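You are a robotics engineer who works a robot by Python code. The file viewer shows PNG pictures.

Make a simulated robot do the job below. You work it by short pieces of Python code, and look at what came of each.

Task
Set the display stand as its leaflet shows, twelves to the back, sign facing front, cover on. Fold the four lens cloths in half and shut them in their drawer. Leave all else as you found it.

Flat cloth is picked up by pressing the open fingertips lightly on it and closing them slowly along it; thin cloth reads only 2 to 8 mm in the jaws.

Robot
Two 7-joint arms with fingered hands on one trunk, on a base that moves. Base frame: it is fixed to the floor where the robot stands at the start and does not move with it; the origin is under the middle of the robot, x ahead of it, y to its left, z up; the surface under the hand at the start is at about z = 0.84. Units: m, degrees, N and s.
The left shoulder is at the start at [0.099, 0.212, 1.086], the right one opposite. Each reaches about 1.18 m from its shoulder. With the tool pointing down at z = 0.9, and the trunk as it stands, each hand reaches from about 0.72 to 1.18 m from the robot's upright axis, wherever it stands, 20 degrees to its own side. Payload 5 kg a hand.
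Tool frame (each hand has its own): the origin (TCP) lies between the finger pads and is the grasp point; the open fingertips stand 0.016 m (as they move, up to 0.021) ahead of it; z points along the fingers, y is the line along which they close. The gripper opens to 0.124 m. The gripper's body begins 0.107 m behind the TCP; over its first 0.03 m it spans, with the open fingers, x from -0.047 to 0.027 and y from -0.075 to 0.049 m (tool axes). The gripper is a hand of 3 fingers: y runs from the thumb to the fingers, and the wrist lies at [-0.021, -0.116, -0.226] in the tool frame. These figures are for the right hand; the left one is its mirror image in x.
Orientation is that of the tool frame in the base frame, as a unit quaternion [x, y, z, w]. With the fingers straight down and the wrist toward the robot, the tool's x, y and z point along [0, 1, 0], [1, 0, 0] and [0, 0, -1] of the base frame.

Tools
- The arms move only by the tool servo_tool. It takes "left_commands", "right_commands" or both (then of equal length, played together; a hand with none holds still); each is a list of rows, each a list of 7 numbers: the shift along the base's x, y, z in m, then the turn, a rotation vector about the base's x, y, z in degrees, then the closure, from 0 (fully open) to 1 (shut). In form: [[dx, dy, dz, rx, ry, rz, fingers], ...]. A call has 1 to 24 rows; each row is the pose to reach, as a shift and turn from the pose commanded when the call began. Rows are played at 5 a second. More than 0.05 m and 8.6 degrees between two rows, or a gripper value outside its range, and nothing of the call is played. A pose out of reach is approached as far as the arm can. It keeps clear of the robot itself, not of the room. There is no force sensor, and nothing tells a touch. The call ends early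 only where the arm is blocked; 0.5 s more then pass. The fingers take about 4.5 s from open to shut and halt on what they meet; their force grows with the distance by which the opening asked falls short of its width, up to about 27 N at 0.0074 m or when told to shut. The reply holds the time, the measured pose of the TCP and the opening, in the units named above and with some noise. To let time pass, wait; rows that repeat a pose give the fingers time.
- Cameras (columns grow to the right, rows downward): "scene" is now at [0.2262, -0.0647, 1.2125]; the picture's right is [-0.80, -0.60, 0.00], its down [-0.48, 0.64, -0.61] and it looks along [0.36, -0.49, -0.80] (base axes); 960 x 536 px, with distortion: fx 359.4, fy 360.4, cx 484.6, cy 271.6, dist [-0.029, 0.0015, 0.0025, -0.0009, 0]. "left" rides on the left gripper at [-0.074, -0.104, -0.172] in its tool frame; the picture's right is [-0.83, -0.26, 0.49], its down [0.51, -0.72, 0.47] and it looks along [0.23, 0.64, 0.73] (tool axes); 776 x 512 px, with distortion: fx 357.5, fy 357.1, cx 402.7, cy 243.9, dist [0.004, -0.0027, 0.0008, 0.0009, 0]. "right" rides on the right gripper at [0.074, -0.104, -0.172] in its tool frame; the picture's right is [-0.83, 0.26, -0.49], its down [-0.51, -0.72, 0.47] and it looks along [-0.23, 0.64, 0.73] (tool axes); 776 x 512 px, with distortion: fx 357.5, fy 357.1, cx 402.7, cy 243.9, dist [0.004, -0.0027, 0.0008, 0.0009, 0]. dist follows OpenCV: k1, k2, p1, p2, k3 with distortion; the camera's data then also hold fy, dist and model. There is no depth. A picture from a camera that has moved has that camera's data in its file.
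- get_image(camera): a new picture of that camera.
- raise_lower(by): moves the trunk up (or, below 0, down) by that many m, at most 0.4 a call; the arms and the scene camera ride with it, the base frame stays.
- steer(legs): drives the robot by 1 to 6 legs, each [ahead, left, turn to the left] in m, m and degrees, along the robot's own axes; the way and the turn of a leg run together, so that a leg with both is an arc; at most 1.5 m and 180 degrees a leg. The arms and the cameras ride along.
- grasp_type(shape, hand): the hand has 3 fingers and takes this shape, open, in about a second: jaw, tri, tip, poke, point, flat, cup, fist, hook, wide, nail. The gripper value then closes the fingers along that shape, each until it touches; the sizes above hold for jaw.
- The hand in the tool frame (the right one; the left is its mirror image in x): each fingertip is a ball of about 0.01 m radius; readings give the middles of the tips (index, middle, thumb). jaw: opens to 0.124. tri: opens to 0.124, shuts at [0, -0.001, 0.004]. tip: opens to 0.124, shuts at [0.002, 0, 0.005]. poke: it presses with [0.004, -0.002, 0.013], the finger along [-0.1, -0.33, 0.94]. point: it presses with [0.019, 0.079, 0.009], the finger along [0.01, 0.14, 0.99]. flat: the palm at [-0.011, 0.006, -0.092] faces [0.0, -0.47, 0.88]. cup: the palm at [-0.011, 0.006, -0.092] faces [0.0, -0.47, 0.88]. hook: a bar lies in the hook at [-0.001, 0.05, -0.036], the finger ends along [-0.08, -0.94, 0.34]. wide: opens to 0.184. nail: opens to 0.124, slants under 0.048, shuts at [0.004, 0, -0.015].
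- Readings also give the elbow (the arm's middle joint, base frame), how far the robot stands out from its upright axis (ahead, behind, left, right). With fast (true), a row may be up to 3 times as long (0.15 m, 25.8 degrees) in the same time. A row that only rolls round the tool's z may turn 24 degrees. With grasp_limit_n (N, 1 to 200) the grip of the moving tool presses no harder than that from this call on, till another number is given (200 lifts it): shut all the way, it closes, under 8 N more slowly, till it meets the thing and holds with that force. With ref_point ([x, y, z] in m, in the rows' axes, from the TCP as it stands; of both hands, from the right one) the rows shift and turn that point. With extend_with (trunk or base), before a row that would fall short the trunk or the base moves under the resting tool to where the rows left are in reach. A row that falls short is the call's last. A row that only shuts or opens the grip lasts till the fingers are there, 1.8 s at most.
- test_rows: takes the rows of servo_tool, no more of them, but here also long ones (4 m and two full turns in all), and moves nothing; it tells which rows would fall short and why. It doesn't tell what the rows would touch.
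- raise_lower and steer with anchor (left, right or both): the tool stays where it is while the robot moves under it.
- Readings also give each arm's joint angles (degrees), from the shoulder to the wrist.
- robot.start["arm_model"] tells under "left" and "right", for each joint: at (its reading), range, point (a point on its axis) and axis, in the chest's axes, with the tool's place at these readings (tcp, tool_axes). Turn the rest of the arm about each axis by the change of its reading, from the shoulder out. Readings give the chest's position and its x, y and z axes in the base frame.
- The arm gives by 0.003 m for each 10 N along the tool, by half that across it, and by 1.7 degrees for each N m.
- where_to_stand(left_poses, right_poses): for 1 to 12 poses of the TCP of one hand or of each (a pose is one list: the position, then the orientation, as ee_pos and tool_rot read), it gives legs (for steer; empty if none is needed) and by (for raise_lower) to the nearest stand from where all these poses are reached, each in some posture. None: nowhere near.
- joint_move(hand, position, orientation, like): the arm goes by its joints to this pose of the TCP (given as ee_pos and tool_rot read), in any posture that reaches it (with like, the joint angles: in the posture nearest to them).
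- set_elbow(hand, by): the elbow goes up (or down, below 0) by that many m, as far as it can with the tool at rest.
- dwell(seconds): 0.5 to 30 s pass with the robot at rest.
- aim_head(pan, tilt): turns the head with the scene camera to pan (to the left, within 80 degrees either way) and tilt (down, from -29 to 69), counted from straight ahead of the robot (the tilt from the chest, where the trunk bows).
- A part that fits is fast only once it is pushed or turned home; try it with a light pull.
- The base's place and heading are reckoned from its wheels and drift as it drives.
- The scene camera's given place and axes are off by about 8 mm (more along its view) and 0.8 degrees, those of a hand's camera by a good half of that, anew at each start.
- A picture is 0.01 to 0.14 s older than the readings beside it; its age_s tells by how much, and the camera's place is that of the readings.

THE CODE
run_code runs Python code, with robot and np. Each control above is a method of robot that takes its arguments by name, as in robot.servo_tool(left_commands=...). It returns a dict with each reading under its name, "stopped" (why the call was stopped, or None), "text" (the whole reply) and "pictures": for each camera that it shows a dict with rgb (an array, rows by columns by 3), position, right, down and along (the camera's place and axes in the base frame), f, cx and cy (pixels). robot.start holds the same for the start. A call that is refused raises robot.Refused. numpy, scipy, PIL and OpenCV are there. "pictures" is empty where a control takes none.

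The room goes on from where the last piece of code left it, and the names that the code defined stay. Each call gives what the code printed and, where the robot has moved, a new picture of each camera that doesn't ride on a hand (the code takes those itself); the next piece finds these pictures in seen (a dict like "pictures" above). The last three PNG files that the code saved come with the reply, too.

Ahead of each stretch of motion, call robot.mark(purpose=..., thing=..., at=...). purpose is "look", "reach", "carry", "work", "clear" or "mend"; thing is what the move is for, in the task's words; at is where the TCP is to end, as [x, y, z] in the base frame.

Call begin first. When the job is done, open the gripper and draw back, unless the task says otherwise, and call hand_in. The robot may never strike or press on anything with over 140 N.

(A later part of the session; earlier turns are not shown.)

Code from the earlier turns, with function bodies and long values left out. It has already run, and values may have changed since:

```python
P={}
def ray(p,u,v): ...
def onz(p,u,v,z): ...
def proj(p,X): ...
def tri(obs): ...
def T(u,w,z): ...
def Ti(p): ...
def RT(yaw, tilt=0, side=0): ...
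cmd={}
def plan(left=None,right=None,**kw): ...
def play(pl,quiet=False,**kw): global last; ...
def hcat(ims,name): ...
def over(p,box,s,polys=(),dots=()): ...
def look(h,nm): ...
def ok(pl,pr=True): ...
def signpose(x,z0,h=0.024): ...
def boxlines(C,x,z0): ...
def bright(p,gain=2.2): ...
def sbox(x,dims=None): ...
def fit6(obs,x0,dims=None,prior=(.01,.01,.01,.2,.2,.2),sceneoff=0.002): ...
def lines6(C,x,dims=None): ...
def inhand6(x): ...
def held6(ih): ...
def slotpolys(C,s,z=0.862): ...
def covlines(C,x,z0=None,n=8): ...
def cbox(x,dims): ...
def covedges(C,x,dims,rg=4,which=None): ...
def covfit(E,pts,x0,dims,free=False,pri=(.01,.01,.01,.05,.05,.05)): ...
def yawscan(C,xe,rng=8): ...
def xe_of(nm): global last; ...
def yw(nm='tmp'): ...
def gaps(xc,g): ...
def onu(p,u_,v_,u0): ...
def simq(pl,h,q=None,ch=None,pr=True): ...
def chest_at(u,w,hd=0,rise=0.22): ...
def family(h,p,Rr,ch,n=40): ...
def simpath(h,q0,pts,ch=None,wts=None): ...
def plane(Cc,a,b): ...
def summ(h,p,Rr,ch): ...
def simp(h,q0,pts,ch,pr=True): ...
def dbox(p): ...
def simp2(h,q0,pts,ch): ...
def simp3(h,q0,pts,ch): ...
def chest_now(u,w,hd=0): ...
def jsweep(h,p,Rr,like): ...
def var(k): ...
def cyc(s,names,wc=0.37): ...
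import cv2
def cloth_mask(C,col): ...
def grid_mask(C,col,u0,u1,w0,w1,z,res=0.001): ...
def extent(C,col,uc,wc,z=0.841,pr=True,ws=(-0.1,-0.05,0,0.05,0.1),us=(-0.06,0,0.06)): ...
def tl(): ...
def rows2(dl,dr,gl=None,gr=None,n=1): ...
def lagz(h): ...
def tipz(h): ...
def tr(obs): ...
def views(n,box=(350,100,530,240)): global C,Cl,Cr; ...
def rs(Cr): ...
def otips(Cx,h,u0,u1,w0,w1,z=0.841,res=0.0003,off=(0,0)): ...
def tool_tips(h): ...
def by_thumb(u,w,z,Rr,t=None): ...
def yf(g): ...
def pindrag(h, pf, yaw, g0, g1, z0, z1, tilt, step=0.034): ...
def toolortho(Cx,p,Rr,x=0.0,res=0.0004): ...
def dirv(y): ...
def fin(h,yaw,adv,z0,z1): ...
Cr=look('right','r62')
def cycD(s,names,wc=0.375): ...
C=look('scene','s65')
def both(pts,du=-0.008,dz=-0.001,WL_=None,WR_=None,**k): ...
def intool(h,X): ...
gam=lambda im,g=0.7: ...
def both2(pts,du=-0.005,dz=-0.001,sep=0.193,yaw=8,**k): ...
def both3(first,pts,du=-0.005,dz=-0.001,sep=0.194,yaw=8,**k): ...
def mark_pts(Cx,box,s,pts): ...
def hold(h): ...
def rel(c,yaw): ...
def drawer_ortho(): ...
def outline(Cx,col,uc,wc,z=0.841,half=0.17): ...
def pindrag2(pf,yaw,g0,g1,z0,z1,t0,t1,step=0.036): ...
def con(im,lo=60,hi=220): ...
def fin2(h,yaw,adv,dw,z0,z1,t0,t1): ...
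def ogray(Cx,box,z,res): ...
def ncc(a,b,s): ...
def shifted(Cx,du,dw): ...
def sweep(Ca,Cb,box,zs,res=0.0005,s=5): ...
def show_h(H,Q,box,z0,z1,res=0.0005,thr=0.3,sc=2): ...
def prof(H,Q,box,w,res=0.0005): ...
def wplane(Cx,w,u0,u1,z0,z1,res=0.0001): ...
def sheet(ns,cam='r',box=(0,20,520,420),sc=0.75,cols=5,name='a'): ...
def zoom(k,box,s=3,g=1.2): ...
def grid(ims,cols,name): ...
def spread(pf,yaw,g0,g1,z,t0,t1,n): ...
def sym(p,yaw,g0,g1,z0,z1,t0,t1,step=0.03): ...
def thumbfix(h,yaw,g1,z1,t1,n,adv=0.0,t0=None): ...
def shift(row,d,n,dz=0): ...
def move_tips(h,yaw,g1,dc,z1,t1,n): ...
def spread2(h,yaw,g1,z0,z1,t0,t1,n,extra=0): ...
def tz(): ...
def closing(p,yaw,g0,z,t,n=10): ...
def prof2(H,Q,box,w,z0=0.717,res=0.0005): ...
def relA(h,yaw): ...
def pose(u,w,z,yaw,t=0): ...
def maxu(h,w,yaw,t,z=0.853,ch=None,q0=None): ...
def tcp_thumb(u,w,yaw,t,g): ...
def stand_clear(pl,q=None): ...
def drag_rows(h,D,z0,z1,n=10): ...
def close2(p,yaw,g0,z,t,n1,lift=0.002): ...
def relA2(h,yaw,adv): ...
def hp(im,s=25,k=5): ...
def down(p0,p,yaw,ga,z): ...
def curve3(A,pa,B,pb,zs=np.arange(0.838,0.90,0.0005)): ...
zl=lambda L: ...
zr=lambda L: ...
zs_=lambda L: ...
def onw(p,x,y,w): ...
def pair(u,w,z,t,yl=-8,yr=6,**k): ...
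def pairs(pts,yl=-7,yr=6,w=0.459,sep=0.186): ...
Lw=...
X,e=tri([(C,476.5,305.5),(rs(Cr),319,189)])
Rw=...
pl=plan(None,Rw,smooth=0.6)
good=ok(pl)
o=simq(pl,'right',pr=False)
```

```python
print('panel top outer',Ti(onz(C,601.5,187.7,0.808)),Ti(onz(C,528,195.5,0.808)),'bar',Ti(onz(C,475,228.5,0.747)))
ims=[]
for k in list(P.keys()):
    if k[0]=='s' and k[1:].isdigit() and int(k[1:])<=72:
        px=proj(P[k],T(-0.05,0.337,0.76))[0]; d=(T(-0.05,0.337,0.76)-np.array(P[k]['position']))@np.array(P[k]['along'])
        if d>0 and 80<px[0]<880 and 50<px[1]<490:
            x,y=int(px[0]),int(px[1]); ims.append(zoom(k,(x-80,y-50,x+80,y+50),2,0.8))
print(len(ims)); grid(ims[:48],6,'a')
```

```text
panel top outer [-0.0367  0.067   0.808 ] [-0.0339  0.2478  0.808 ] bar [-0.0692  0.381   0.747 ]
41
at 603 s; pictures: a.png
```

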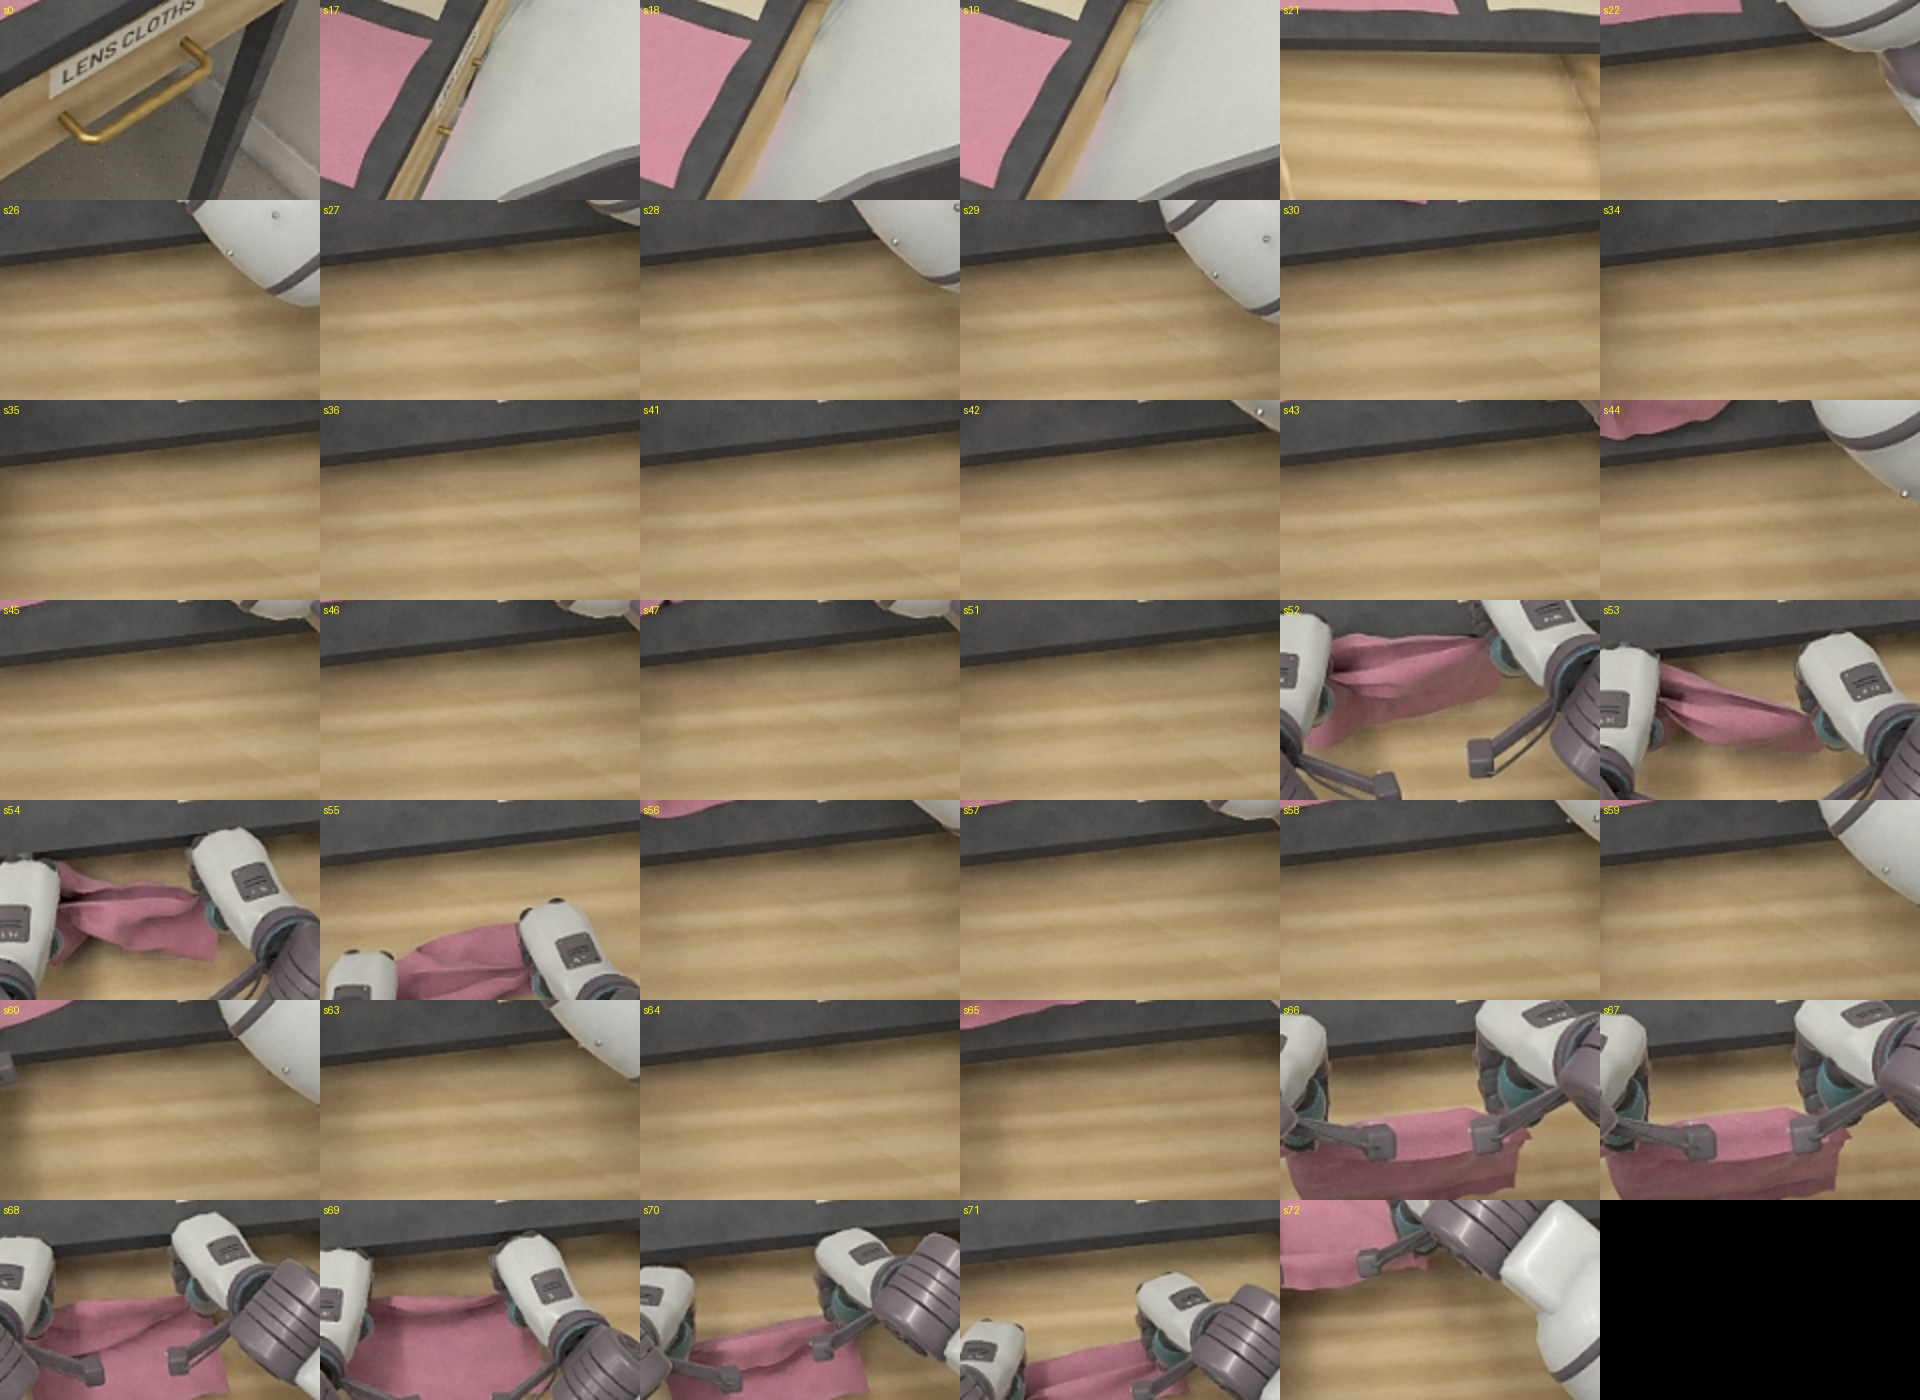

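```python
robot.mark(purpose='work',thing='drawer',at=T(-0.082,0.327,0.727).tolist())
Rr=cmd['right'][1]
pl={'right':[(T(u,0.327,0.727),Rr,1.0) for u in (-0.097,-0.092,-0.088,-0.085,-0.082)]}
r=play(pl,quiet=True); tl(); print(r['right_fingertips']); views(150,(380,150,640,300))
hcat([zoom('s149',(560,165,630,225),8,0.8),zoom('s150',(560,165,630,225),8,0.8)],'c')
```

```text
left lag mm [-1.   1.3  1. ] z 0.879 gap 0.1202 rot [-0.2  0.1  0.2] tips [[-0.1009, 0.5319, 0.9015], [-0.0968, 0.5563, 0.9009], [-0.2314, 0.5608, 0.8506]]
right lag mm [-1.3  0.1  2.2] z 0.7292 gap 0.0 rot [ 0.1 -0.3 -0.2] tips [[-0.075, 0.3351, 0.7287], [-0.0799, 0.3121, 0.7289], [-0.087, 0.3267, 0.7239]]
[[0.0078, 0.0071, 0.0047], [-0.0151, 0.0024, 0.0017], [-0.0003, -0.0059, 0.0027]]
at 604 s; pictures: scene, a.png, b.png, c.png
```

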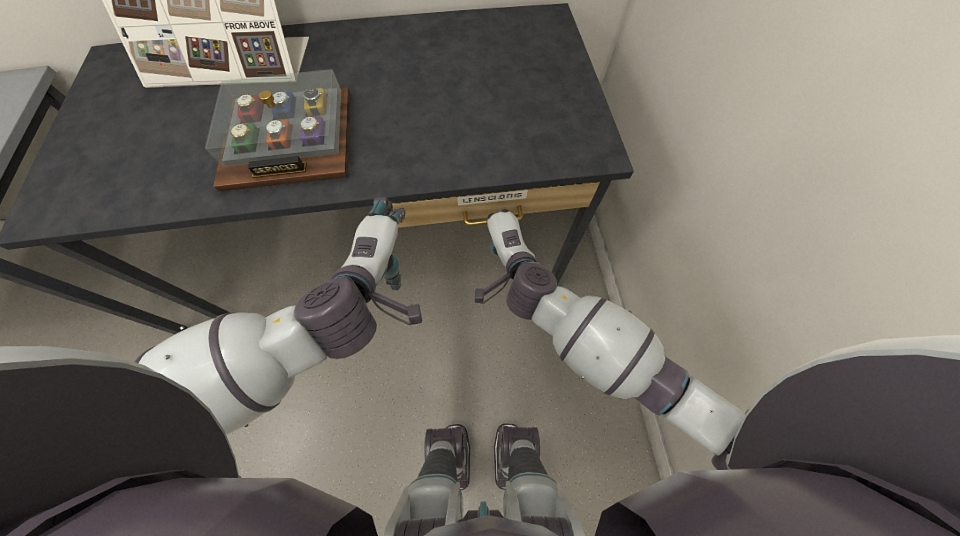

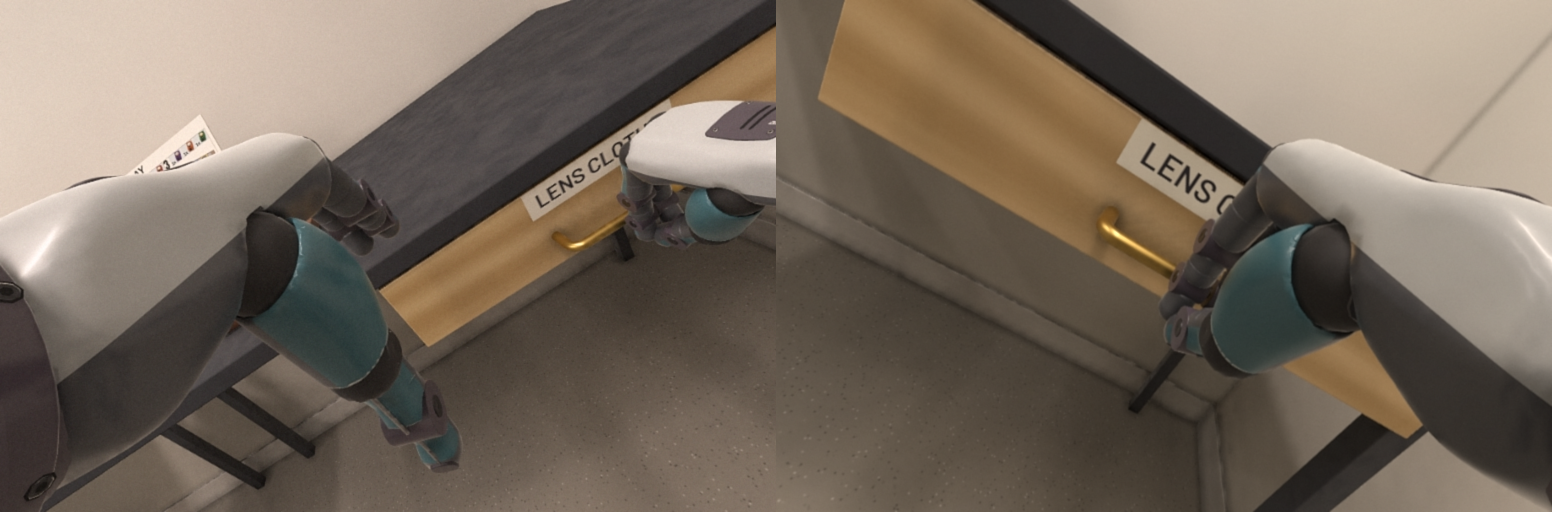

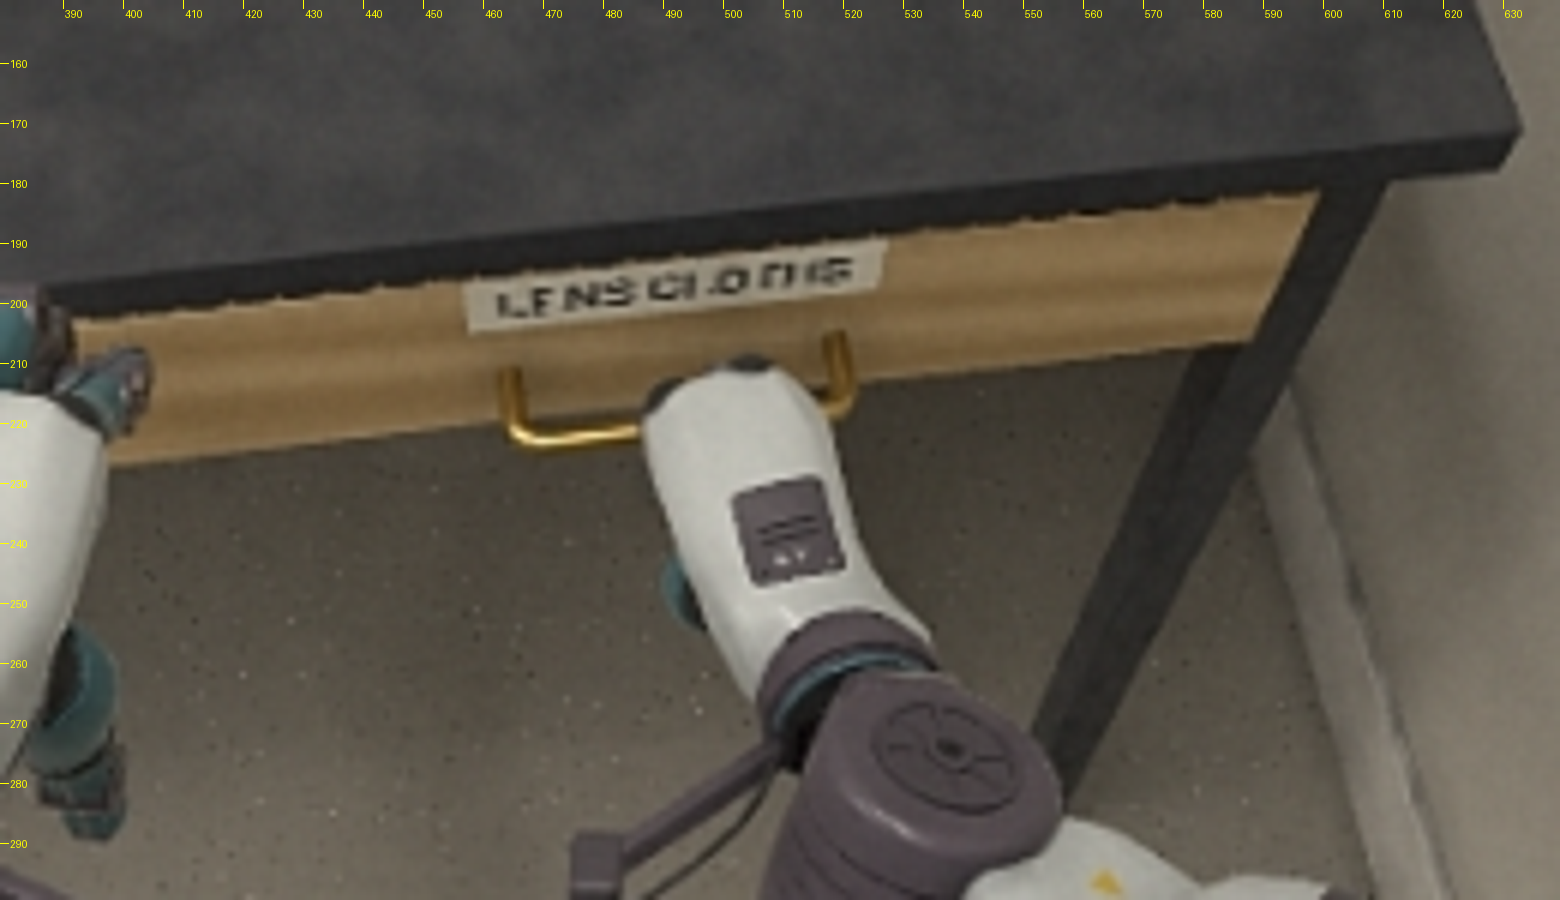

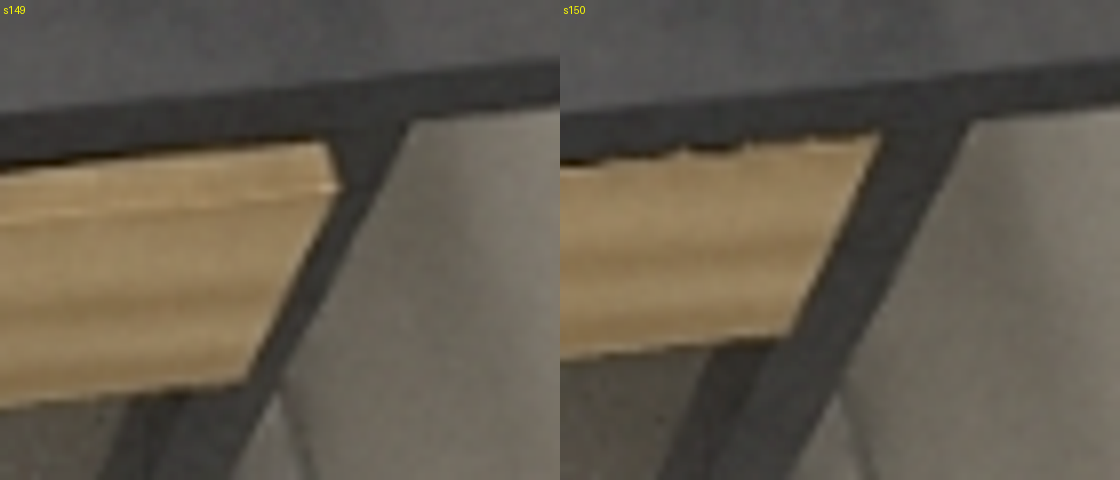

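```python
px=proj(P['s0'],T(-0.05,0.337,0.76))[0]; x,y=int(px[0]),int(px[1]); print(x,y)
over(P['s0'],(x-100,y-90,x+110,y+70),7).save('a.png')
```

```text
548 263
at 604 s; pictures: a.png
```

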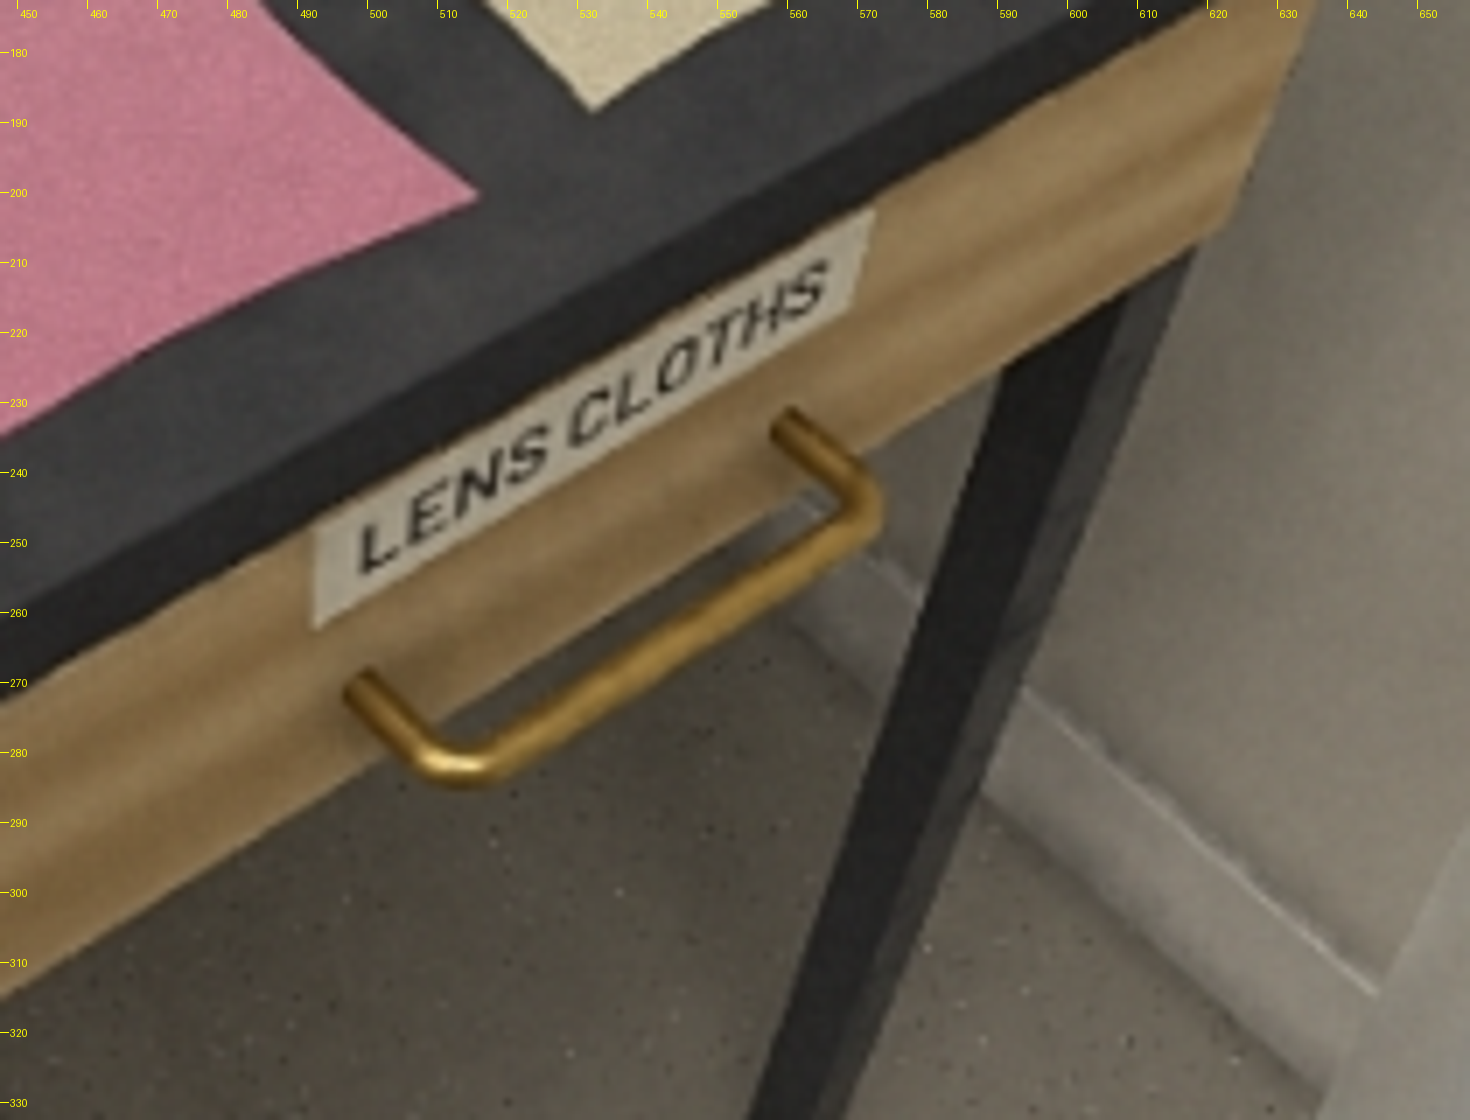

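```python
def onu(p,x,y,u):
    o=Ti(np.array(p['position'])); d=Ti(np.array(p['position'])+ray(p,x,y))-o; return o+d*(u-o[0])/d[0]
X,e=tri([(P['s150'],457.7,205),(P['l150'],532,221),(rs(P['r150']),340.5,162)]); print('label corner now',Ti(X),e); zl_=X[2]
for k,lab,lo,top,post in (('s0',(492.5,262.4),(492,246.7),(492,235.6),(499,269.8)),('s150',(457.7,205),(457.5,196),(457.5,189.3),(464.5,211.8)),('s149',(458.6,211.5),(457.5,196),(457.5,189.3),(465.2,218.3))):
    a=Ti(onz(P[k],*lab,zl_)); b=Ti(onz(P[k],*lo,0.815)); c=Ti(onz(P[k],*top,0.84)); d=Ti(onz(P[k],*post,0.744))
    print(k,'label',a,'lower edge',b,'top edge',c,'post',d,'offsets',round(a[0]-b[0],4),round(d[0]-b[0],4))
```

```text
label corner now [-0.0062  0.4167  0.7704] [[1.6, 0.7], [-4.4, 1.6], [1.5, -0.4]]
s0 label [-0.0011  0.4135  0.7704] lower edge [-0.0052  0.4186  0.815 ] top edge [-0.0059  0.4196  0.84  ] post [-0.0033  0.4011  0.744 ] offsets 0.0041 0.0019
s150 label [-0.0037  0.4205  0.7704] lower edge [-0.0095  0.4185  0.815 ] top edge [-0.0093  0.4168  0.84  ] post [-0.0083  0.4054  0.744 ] offsets 0.0058 0.0012
s149 label [-0.0228  0.4203  0.7704] lower edge [-0.0093  0.4185  0.815 ] top edge [-0.0091  0.4168  0.84  ] post [-0.0276  0.4059  0.744 ] offsets -0.0135 -0.0183
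at 604 s; pictures: none, as the robot has not moved
```

```python
robot.mark(purpose='work',thing='drawer',at=T(-0.078,0.327,0.727).tolist())
r=play({'right':[(T(u,0.327,0.727),Rr,1.0) for u in (-0.080,-0.078)]},quiet=True); tl(); print(r['right_fingertips'])
C=look('scene','s151'); Cl=look('left','l151')
def shift(a,b,box):
    A=cv2.cvtColor(P[a]['rgb'],cv2.COLOR_RGB2GRAY).astype(np.float32)[box[1]:box[3],box[0]:box[2]]; B=cv2.cvtColor(P[b]['rgb'],cv2.COLOR_RGB2GRAY).astype(np.float32)[box[1]:box[3],box[0]:box[2]]
    M=np.eye(2,3,dtype=np.float32); cv2.findTransformECC(A,B,M,cv2.MOTION_TRANSLATION); return M[:,2].round(2)
import cv2
print('handle, left cam 150->151',shift('l150','l151',(540,222,600,260)),'table corner',shift('l150','l151',(490,0,600,60)))
hcat([zoom('l150',(500,160,680,280),4,0.7),zoom('l151',(500,160,680,280),4,0.7)],'a')
```

```text
left lag mm [-1.4  1.1  1.2] z 0.8792 gap 0.1202 rot [-0.2  0.1  0.3] tips [[-0.1012, 0.5317, 0.9018], [-0.0971, 0.5562, 0.9011], [-0.2318, 0.5605, 0.8507]]
right lag mm [-3.7  0.1  2.7] z 0.7297 gap 0.0 rot [ 0.1 -0.4 -0.2] tips [[-0.0735, 0.3352, 0.7293], [-0.0807, 0.3126, 0.7279], [-0.0855, 0.3267, 0.7244]]
[[0.0078, 0.0071, 0.0047], [-0.0146, -0.0004, 0.0018], [-0.0003, -0.0059, 0.0027]]
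handle, left cam 150->151 [-0.26  0.02] table corner [0.08 0.31]
at 605 s; pictures: scene, a.png
```

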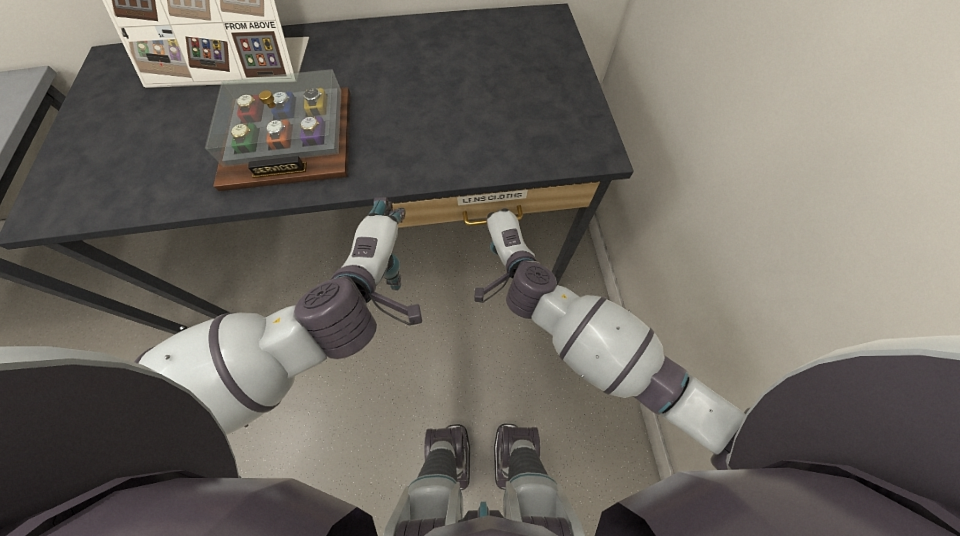

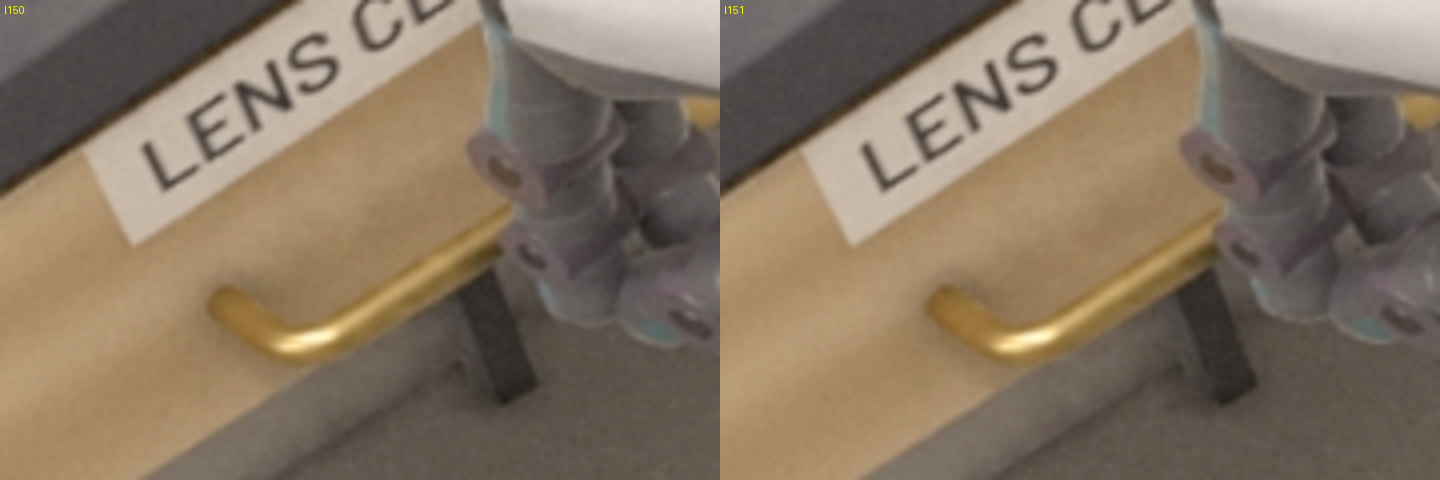

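```python
Rw=[dict(p=T(-0.115,0.325,0.729),g=1.0,v=0.02),dict(p=T(-0.18,0.31,0.755),R=RT(4,27),g=0.55,v=0.018),dict(p=T(-0.25,0.29,0.79),R=RT(6,23),g=0.0,v=0.012)]
pl=plan(None,Rw,smooth=0.5); good=ok(pl); o=simq(pl,'right',pr=False); print(good,len(pl['right']),min(e[1][1] for e in o),max(e[0][3] for e in o))
if good:
    robot.mark(purpose='clear',thing='drawer',at=T(-0.25,0.29,0.79).tolist())
    r=play(pl,quiet=True); tl(); views(152,(120,0,380,210))
    print('handle, left cam 151->152',shift('l151','l152',(540,222,600,260)))
```

```text
True 14 -0.083 128.0805817554962
left lag mm [-1.   1.5  0.9] z 0.8789 gap 0.1202 rot [-0.2  0.1  0.2] tips [[-0.1008, 0.532, 0.9014], [-0.0967, 0.5564, 0.9008], [-0.2314, 0.5609, 0.8505]]
right lag mm [-0.1  0.   1.1] z 0.7911 gap 0.058 rot [-0.1 -0.3 -0.1] tips [[-0.2131, 0.3022, 0.8019], [-0.2095, 0.2784, 0.8022], [-0.287, 0.285, 0.7723]]
handle, left cam 151->152 [ 0.42 -0.11]
at 608 s; pictures: scene, a.png, b.png
```

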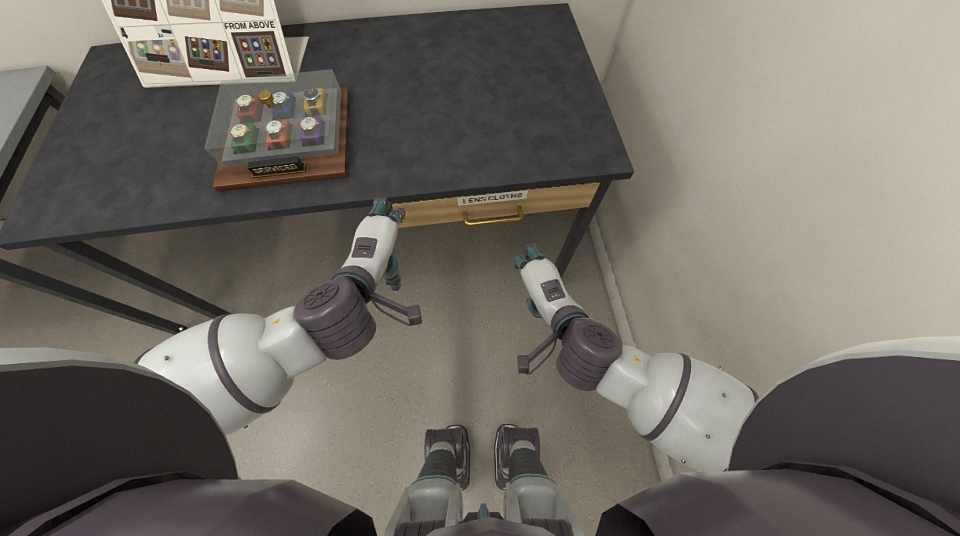

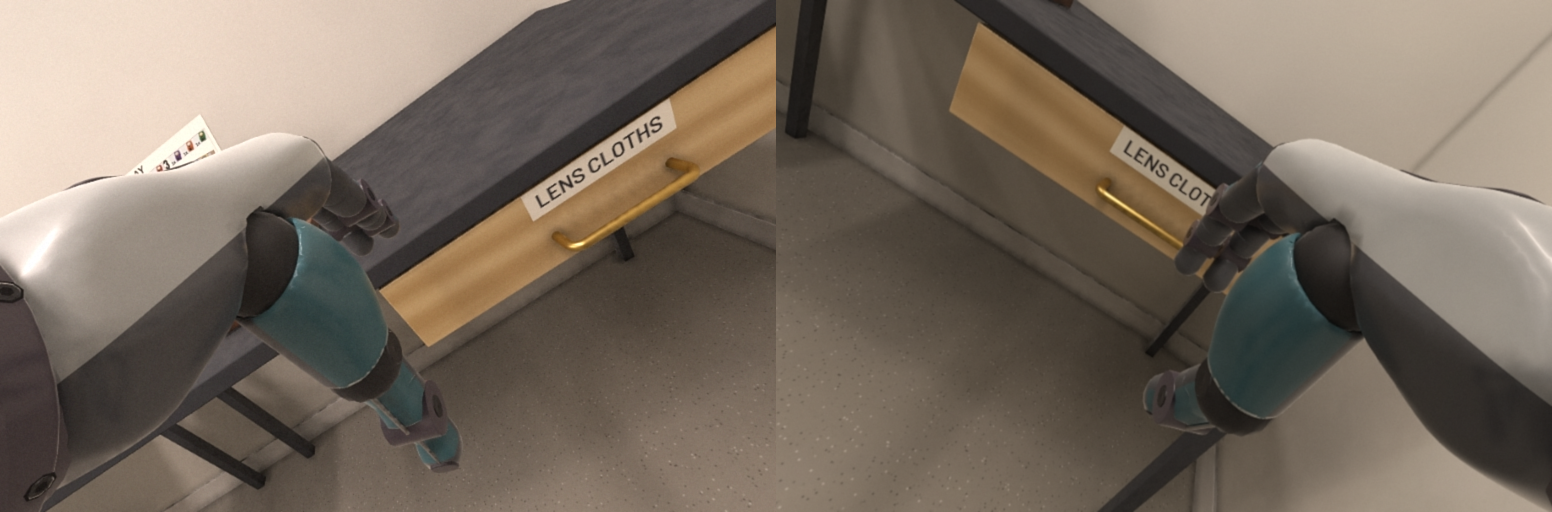

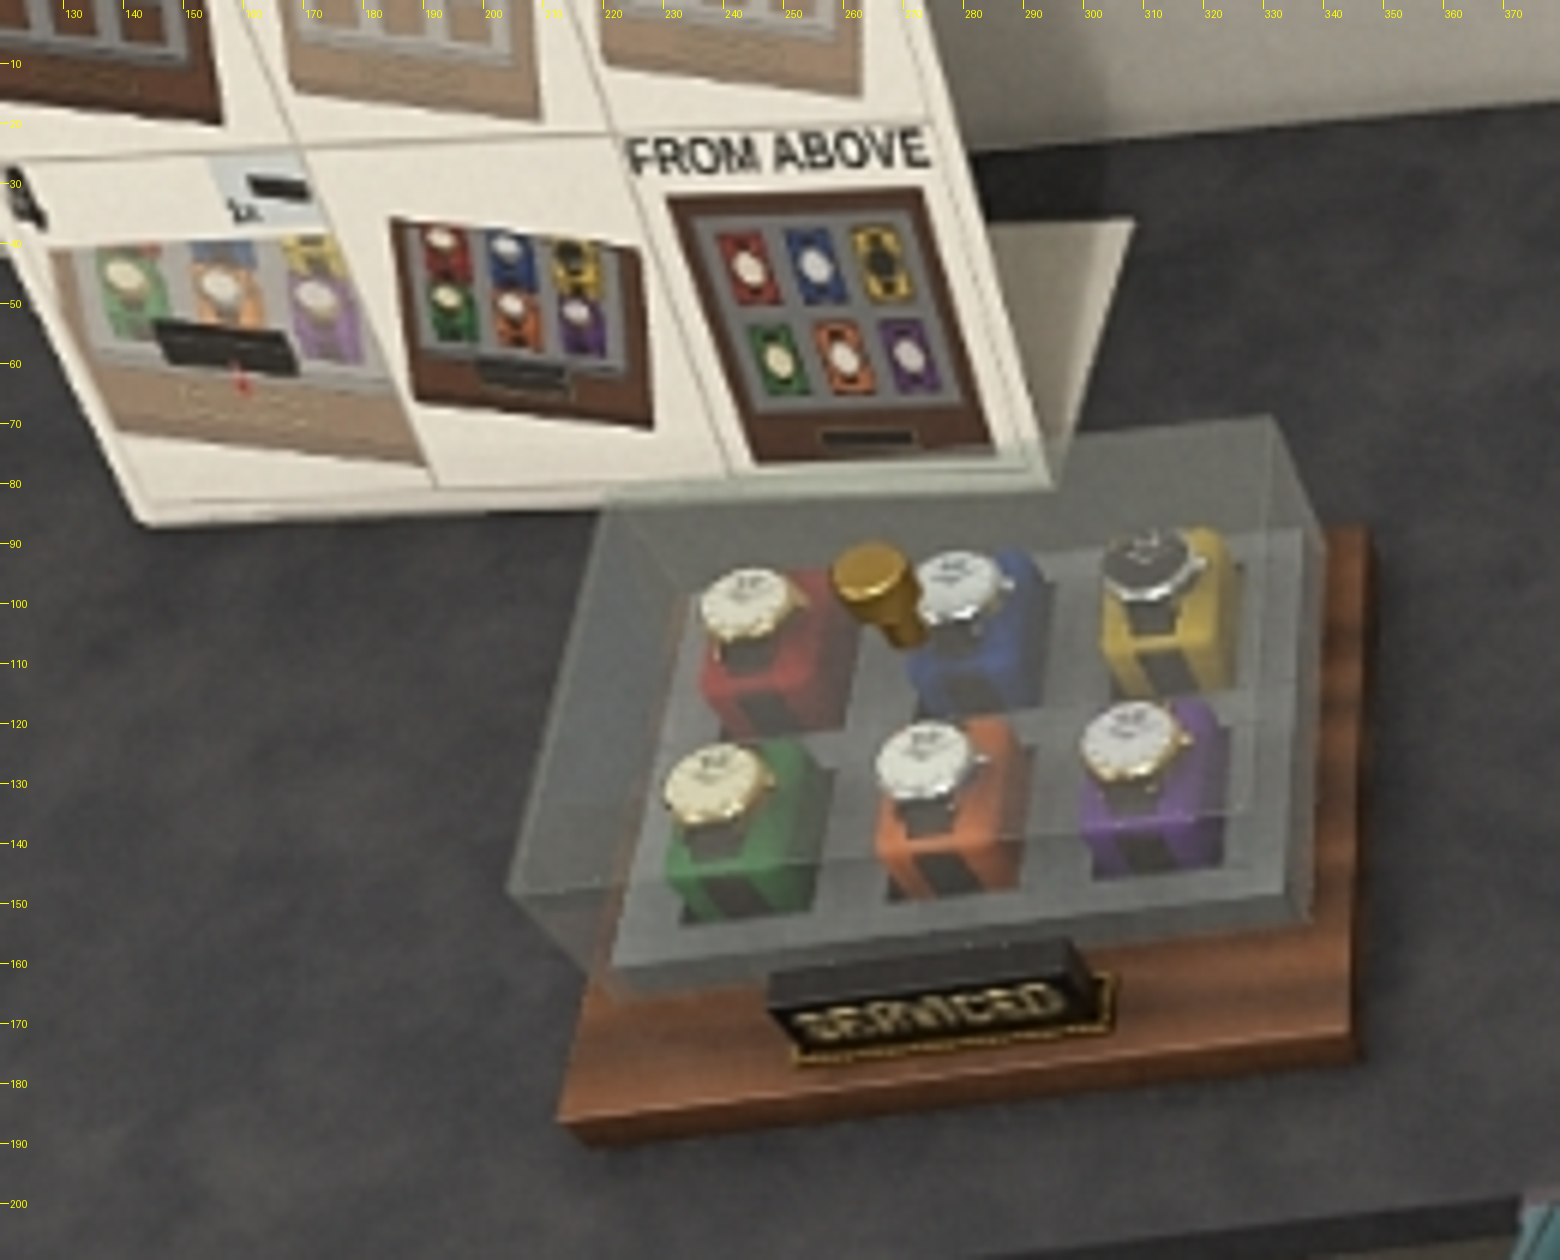

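```python
r=robot.dwell(seconds=2); last=r; print(r['left_finger_gap'],r['right_finger_gap'])
Cl=look('left','l153'); C=look('scene','s153'); print('handle shift px',shift('l151','l153',(540,222,600,260)),'stand shift px',shift('s133','s153',(225,75,345,185)))
```

```text
0.1202 0.1188
handle shift px [ 0.48 -0.06] stand shift px [-0.31  0.1 ]
at 611 s; pictures: scene
```

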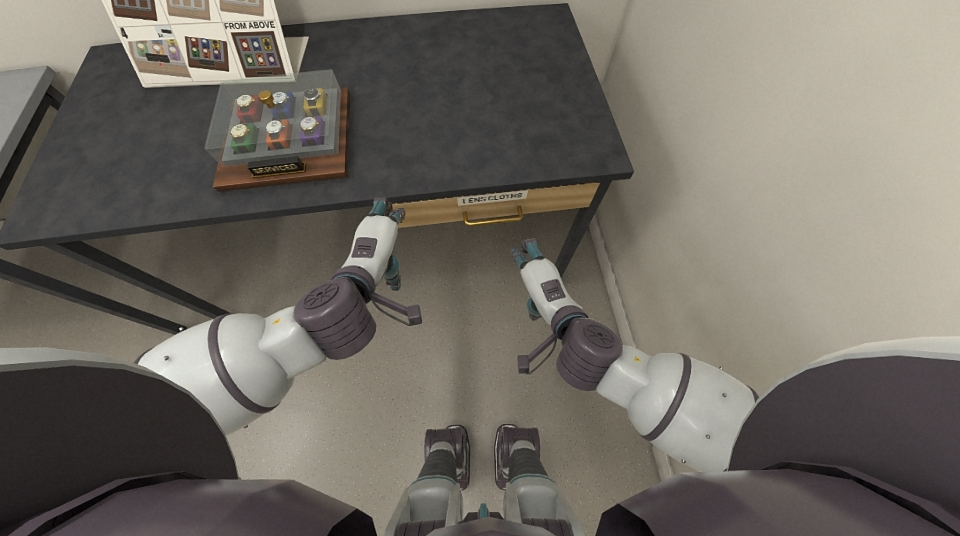

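Request:
hand_in()

```text
Handed in.
```

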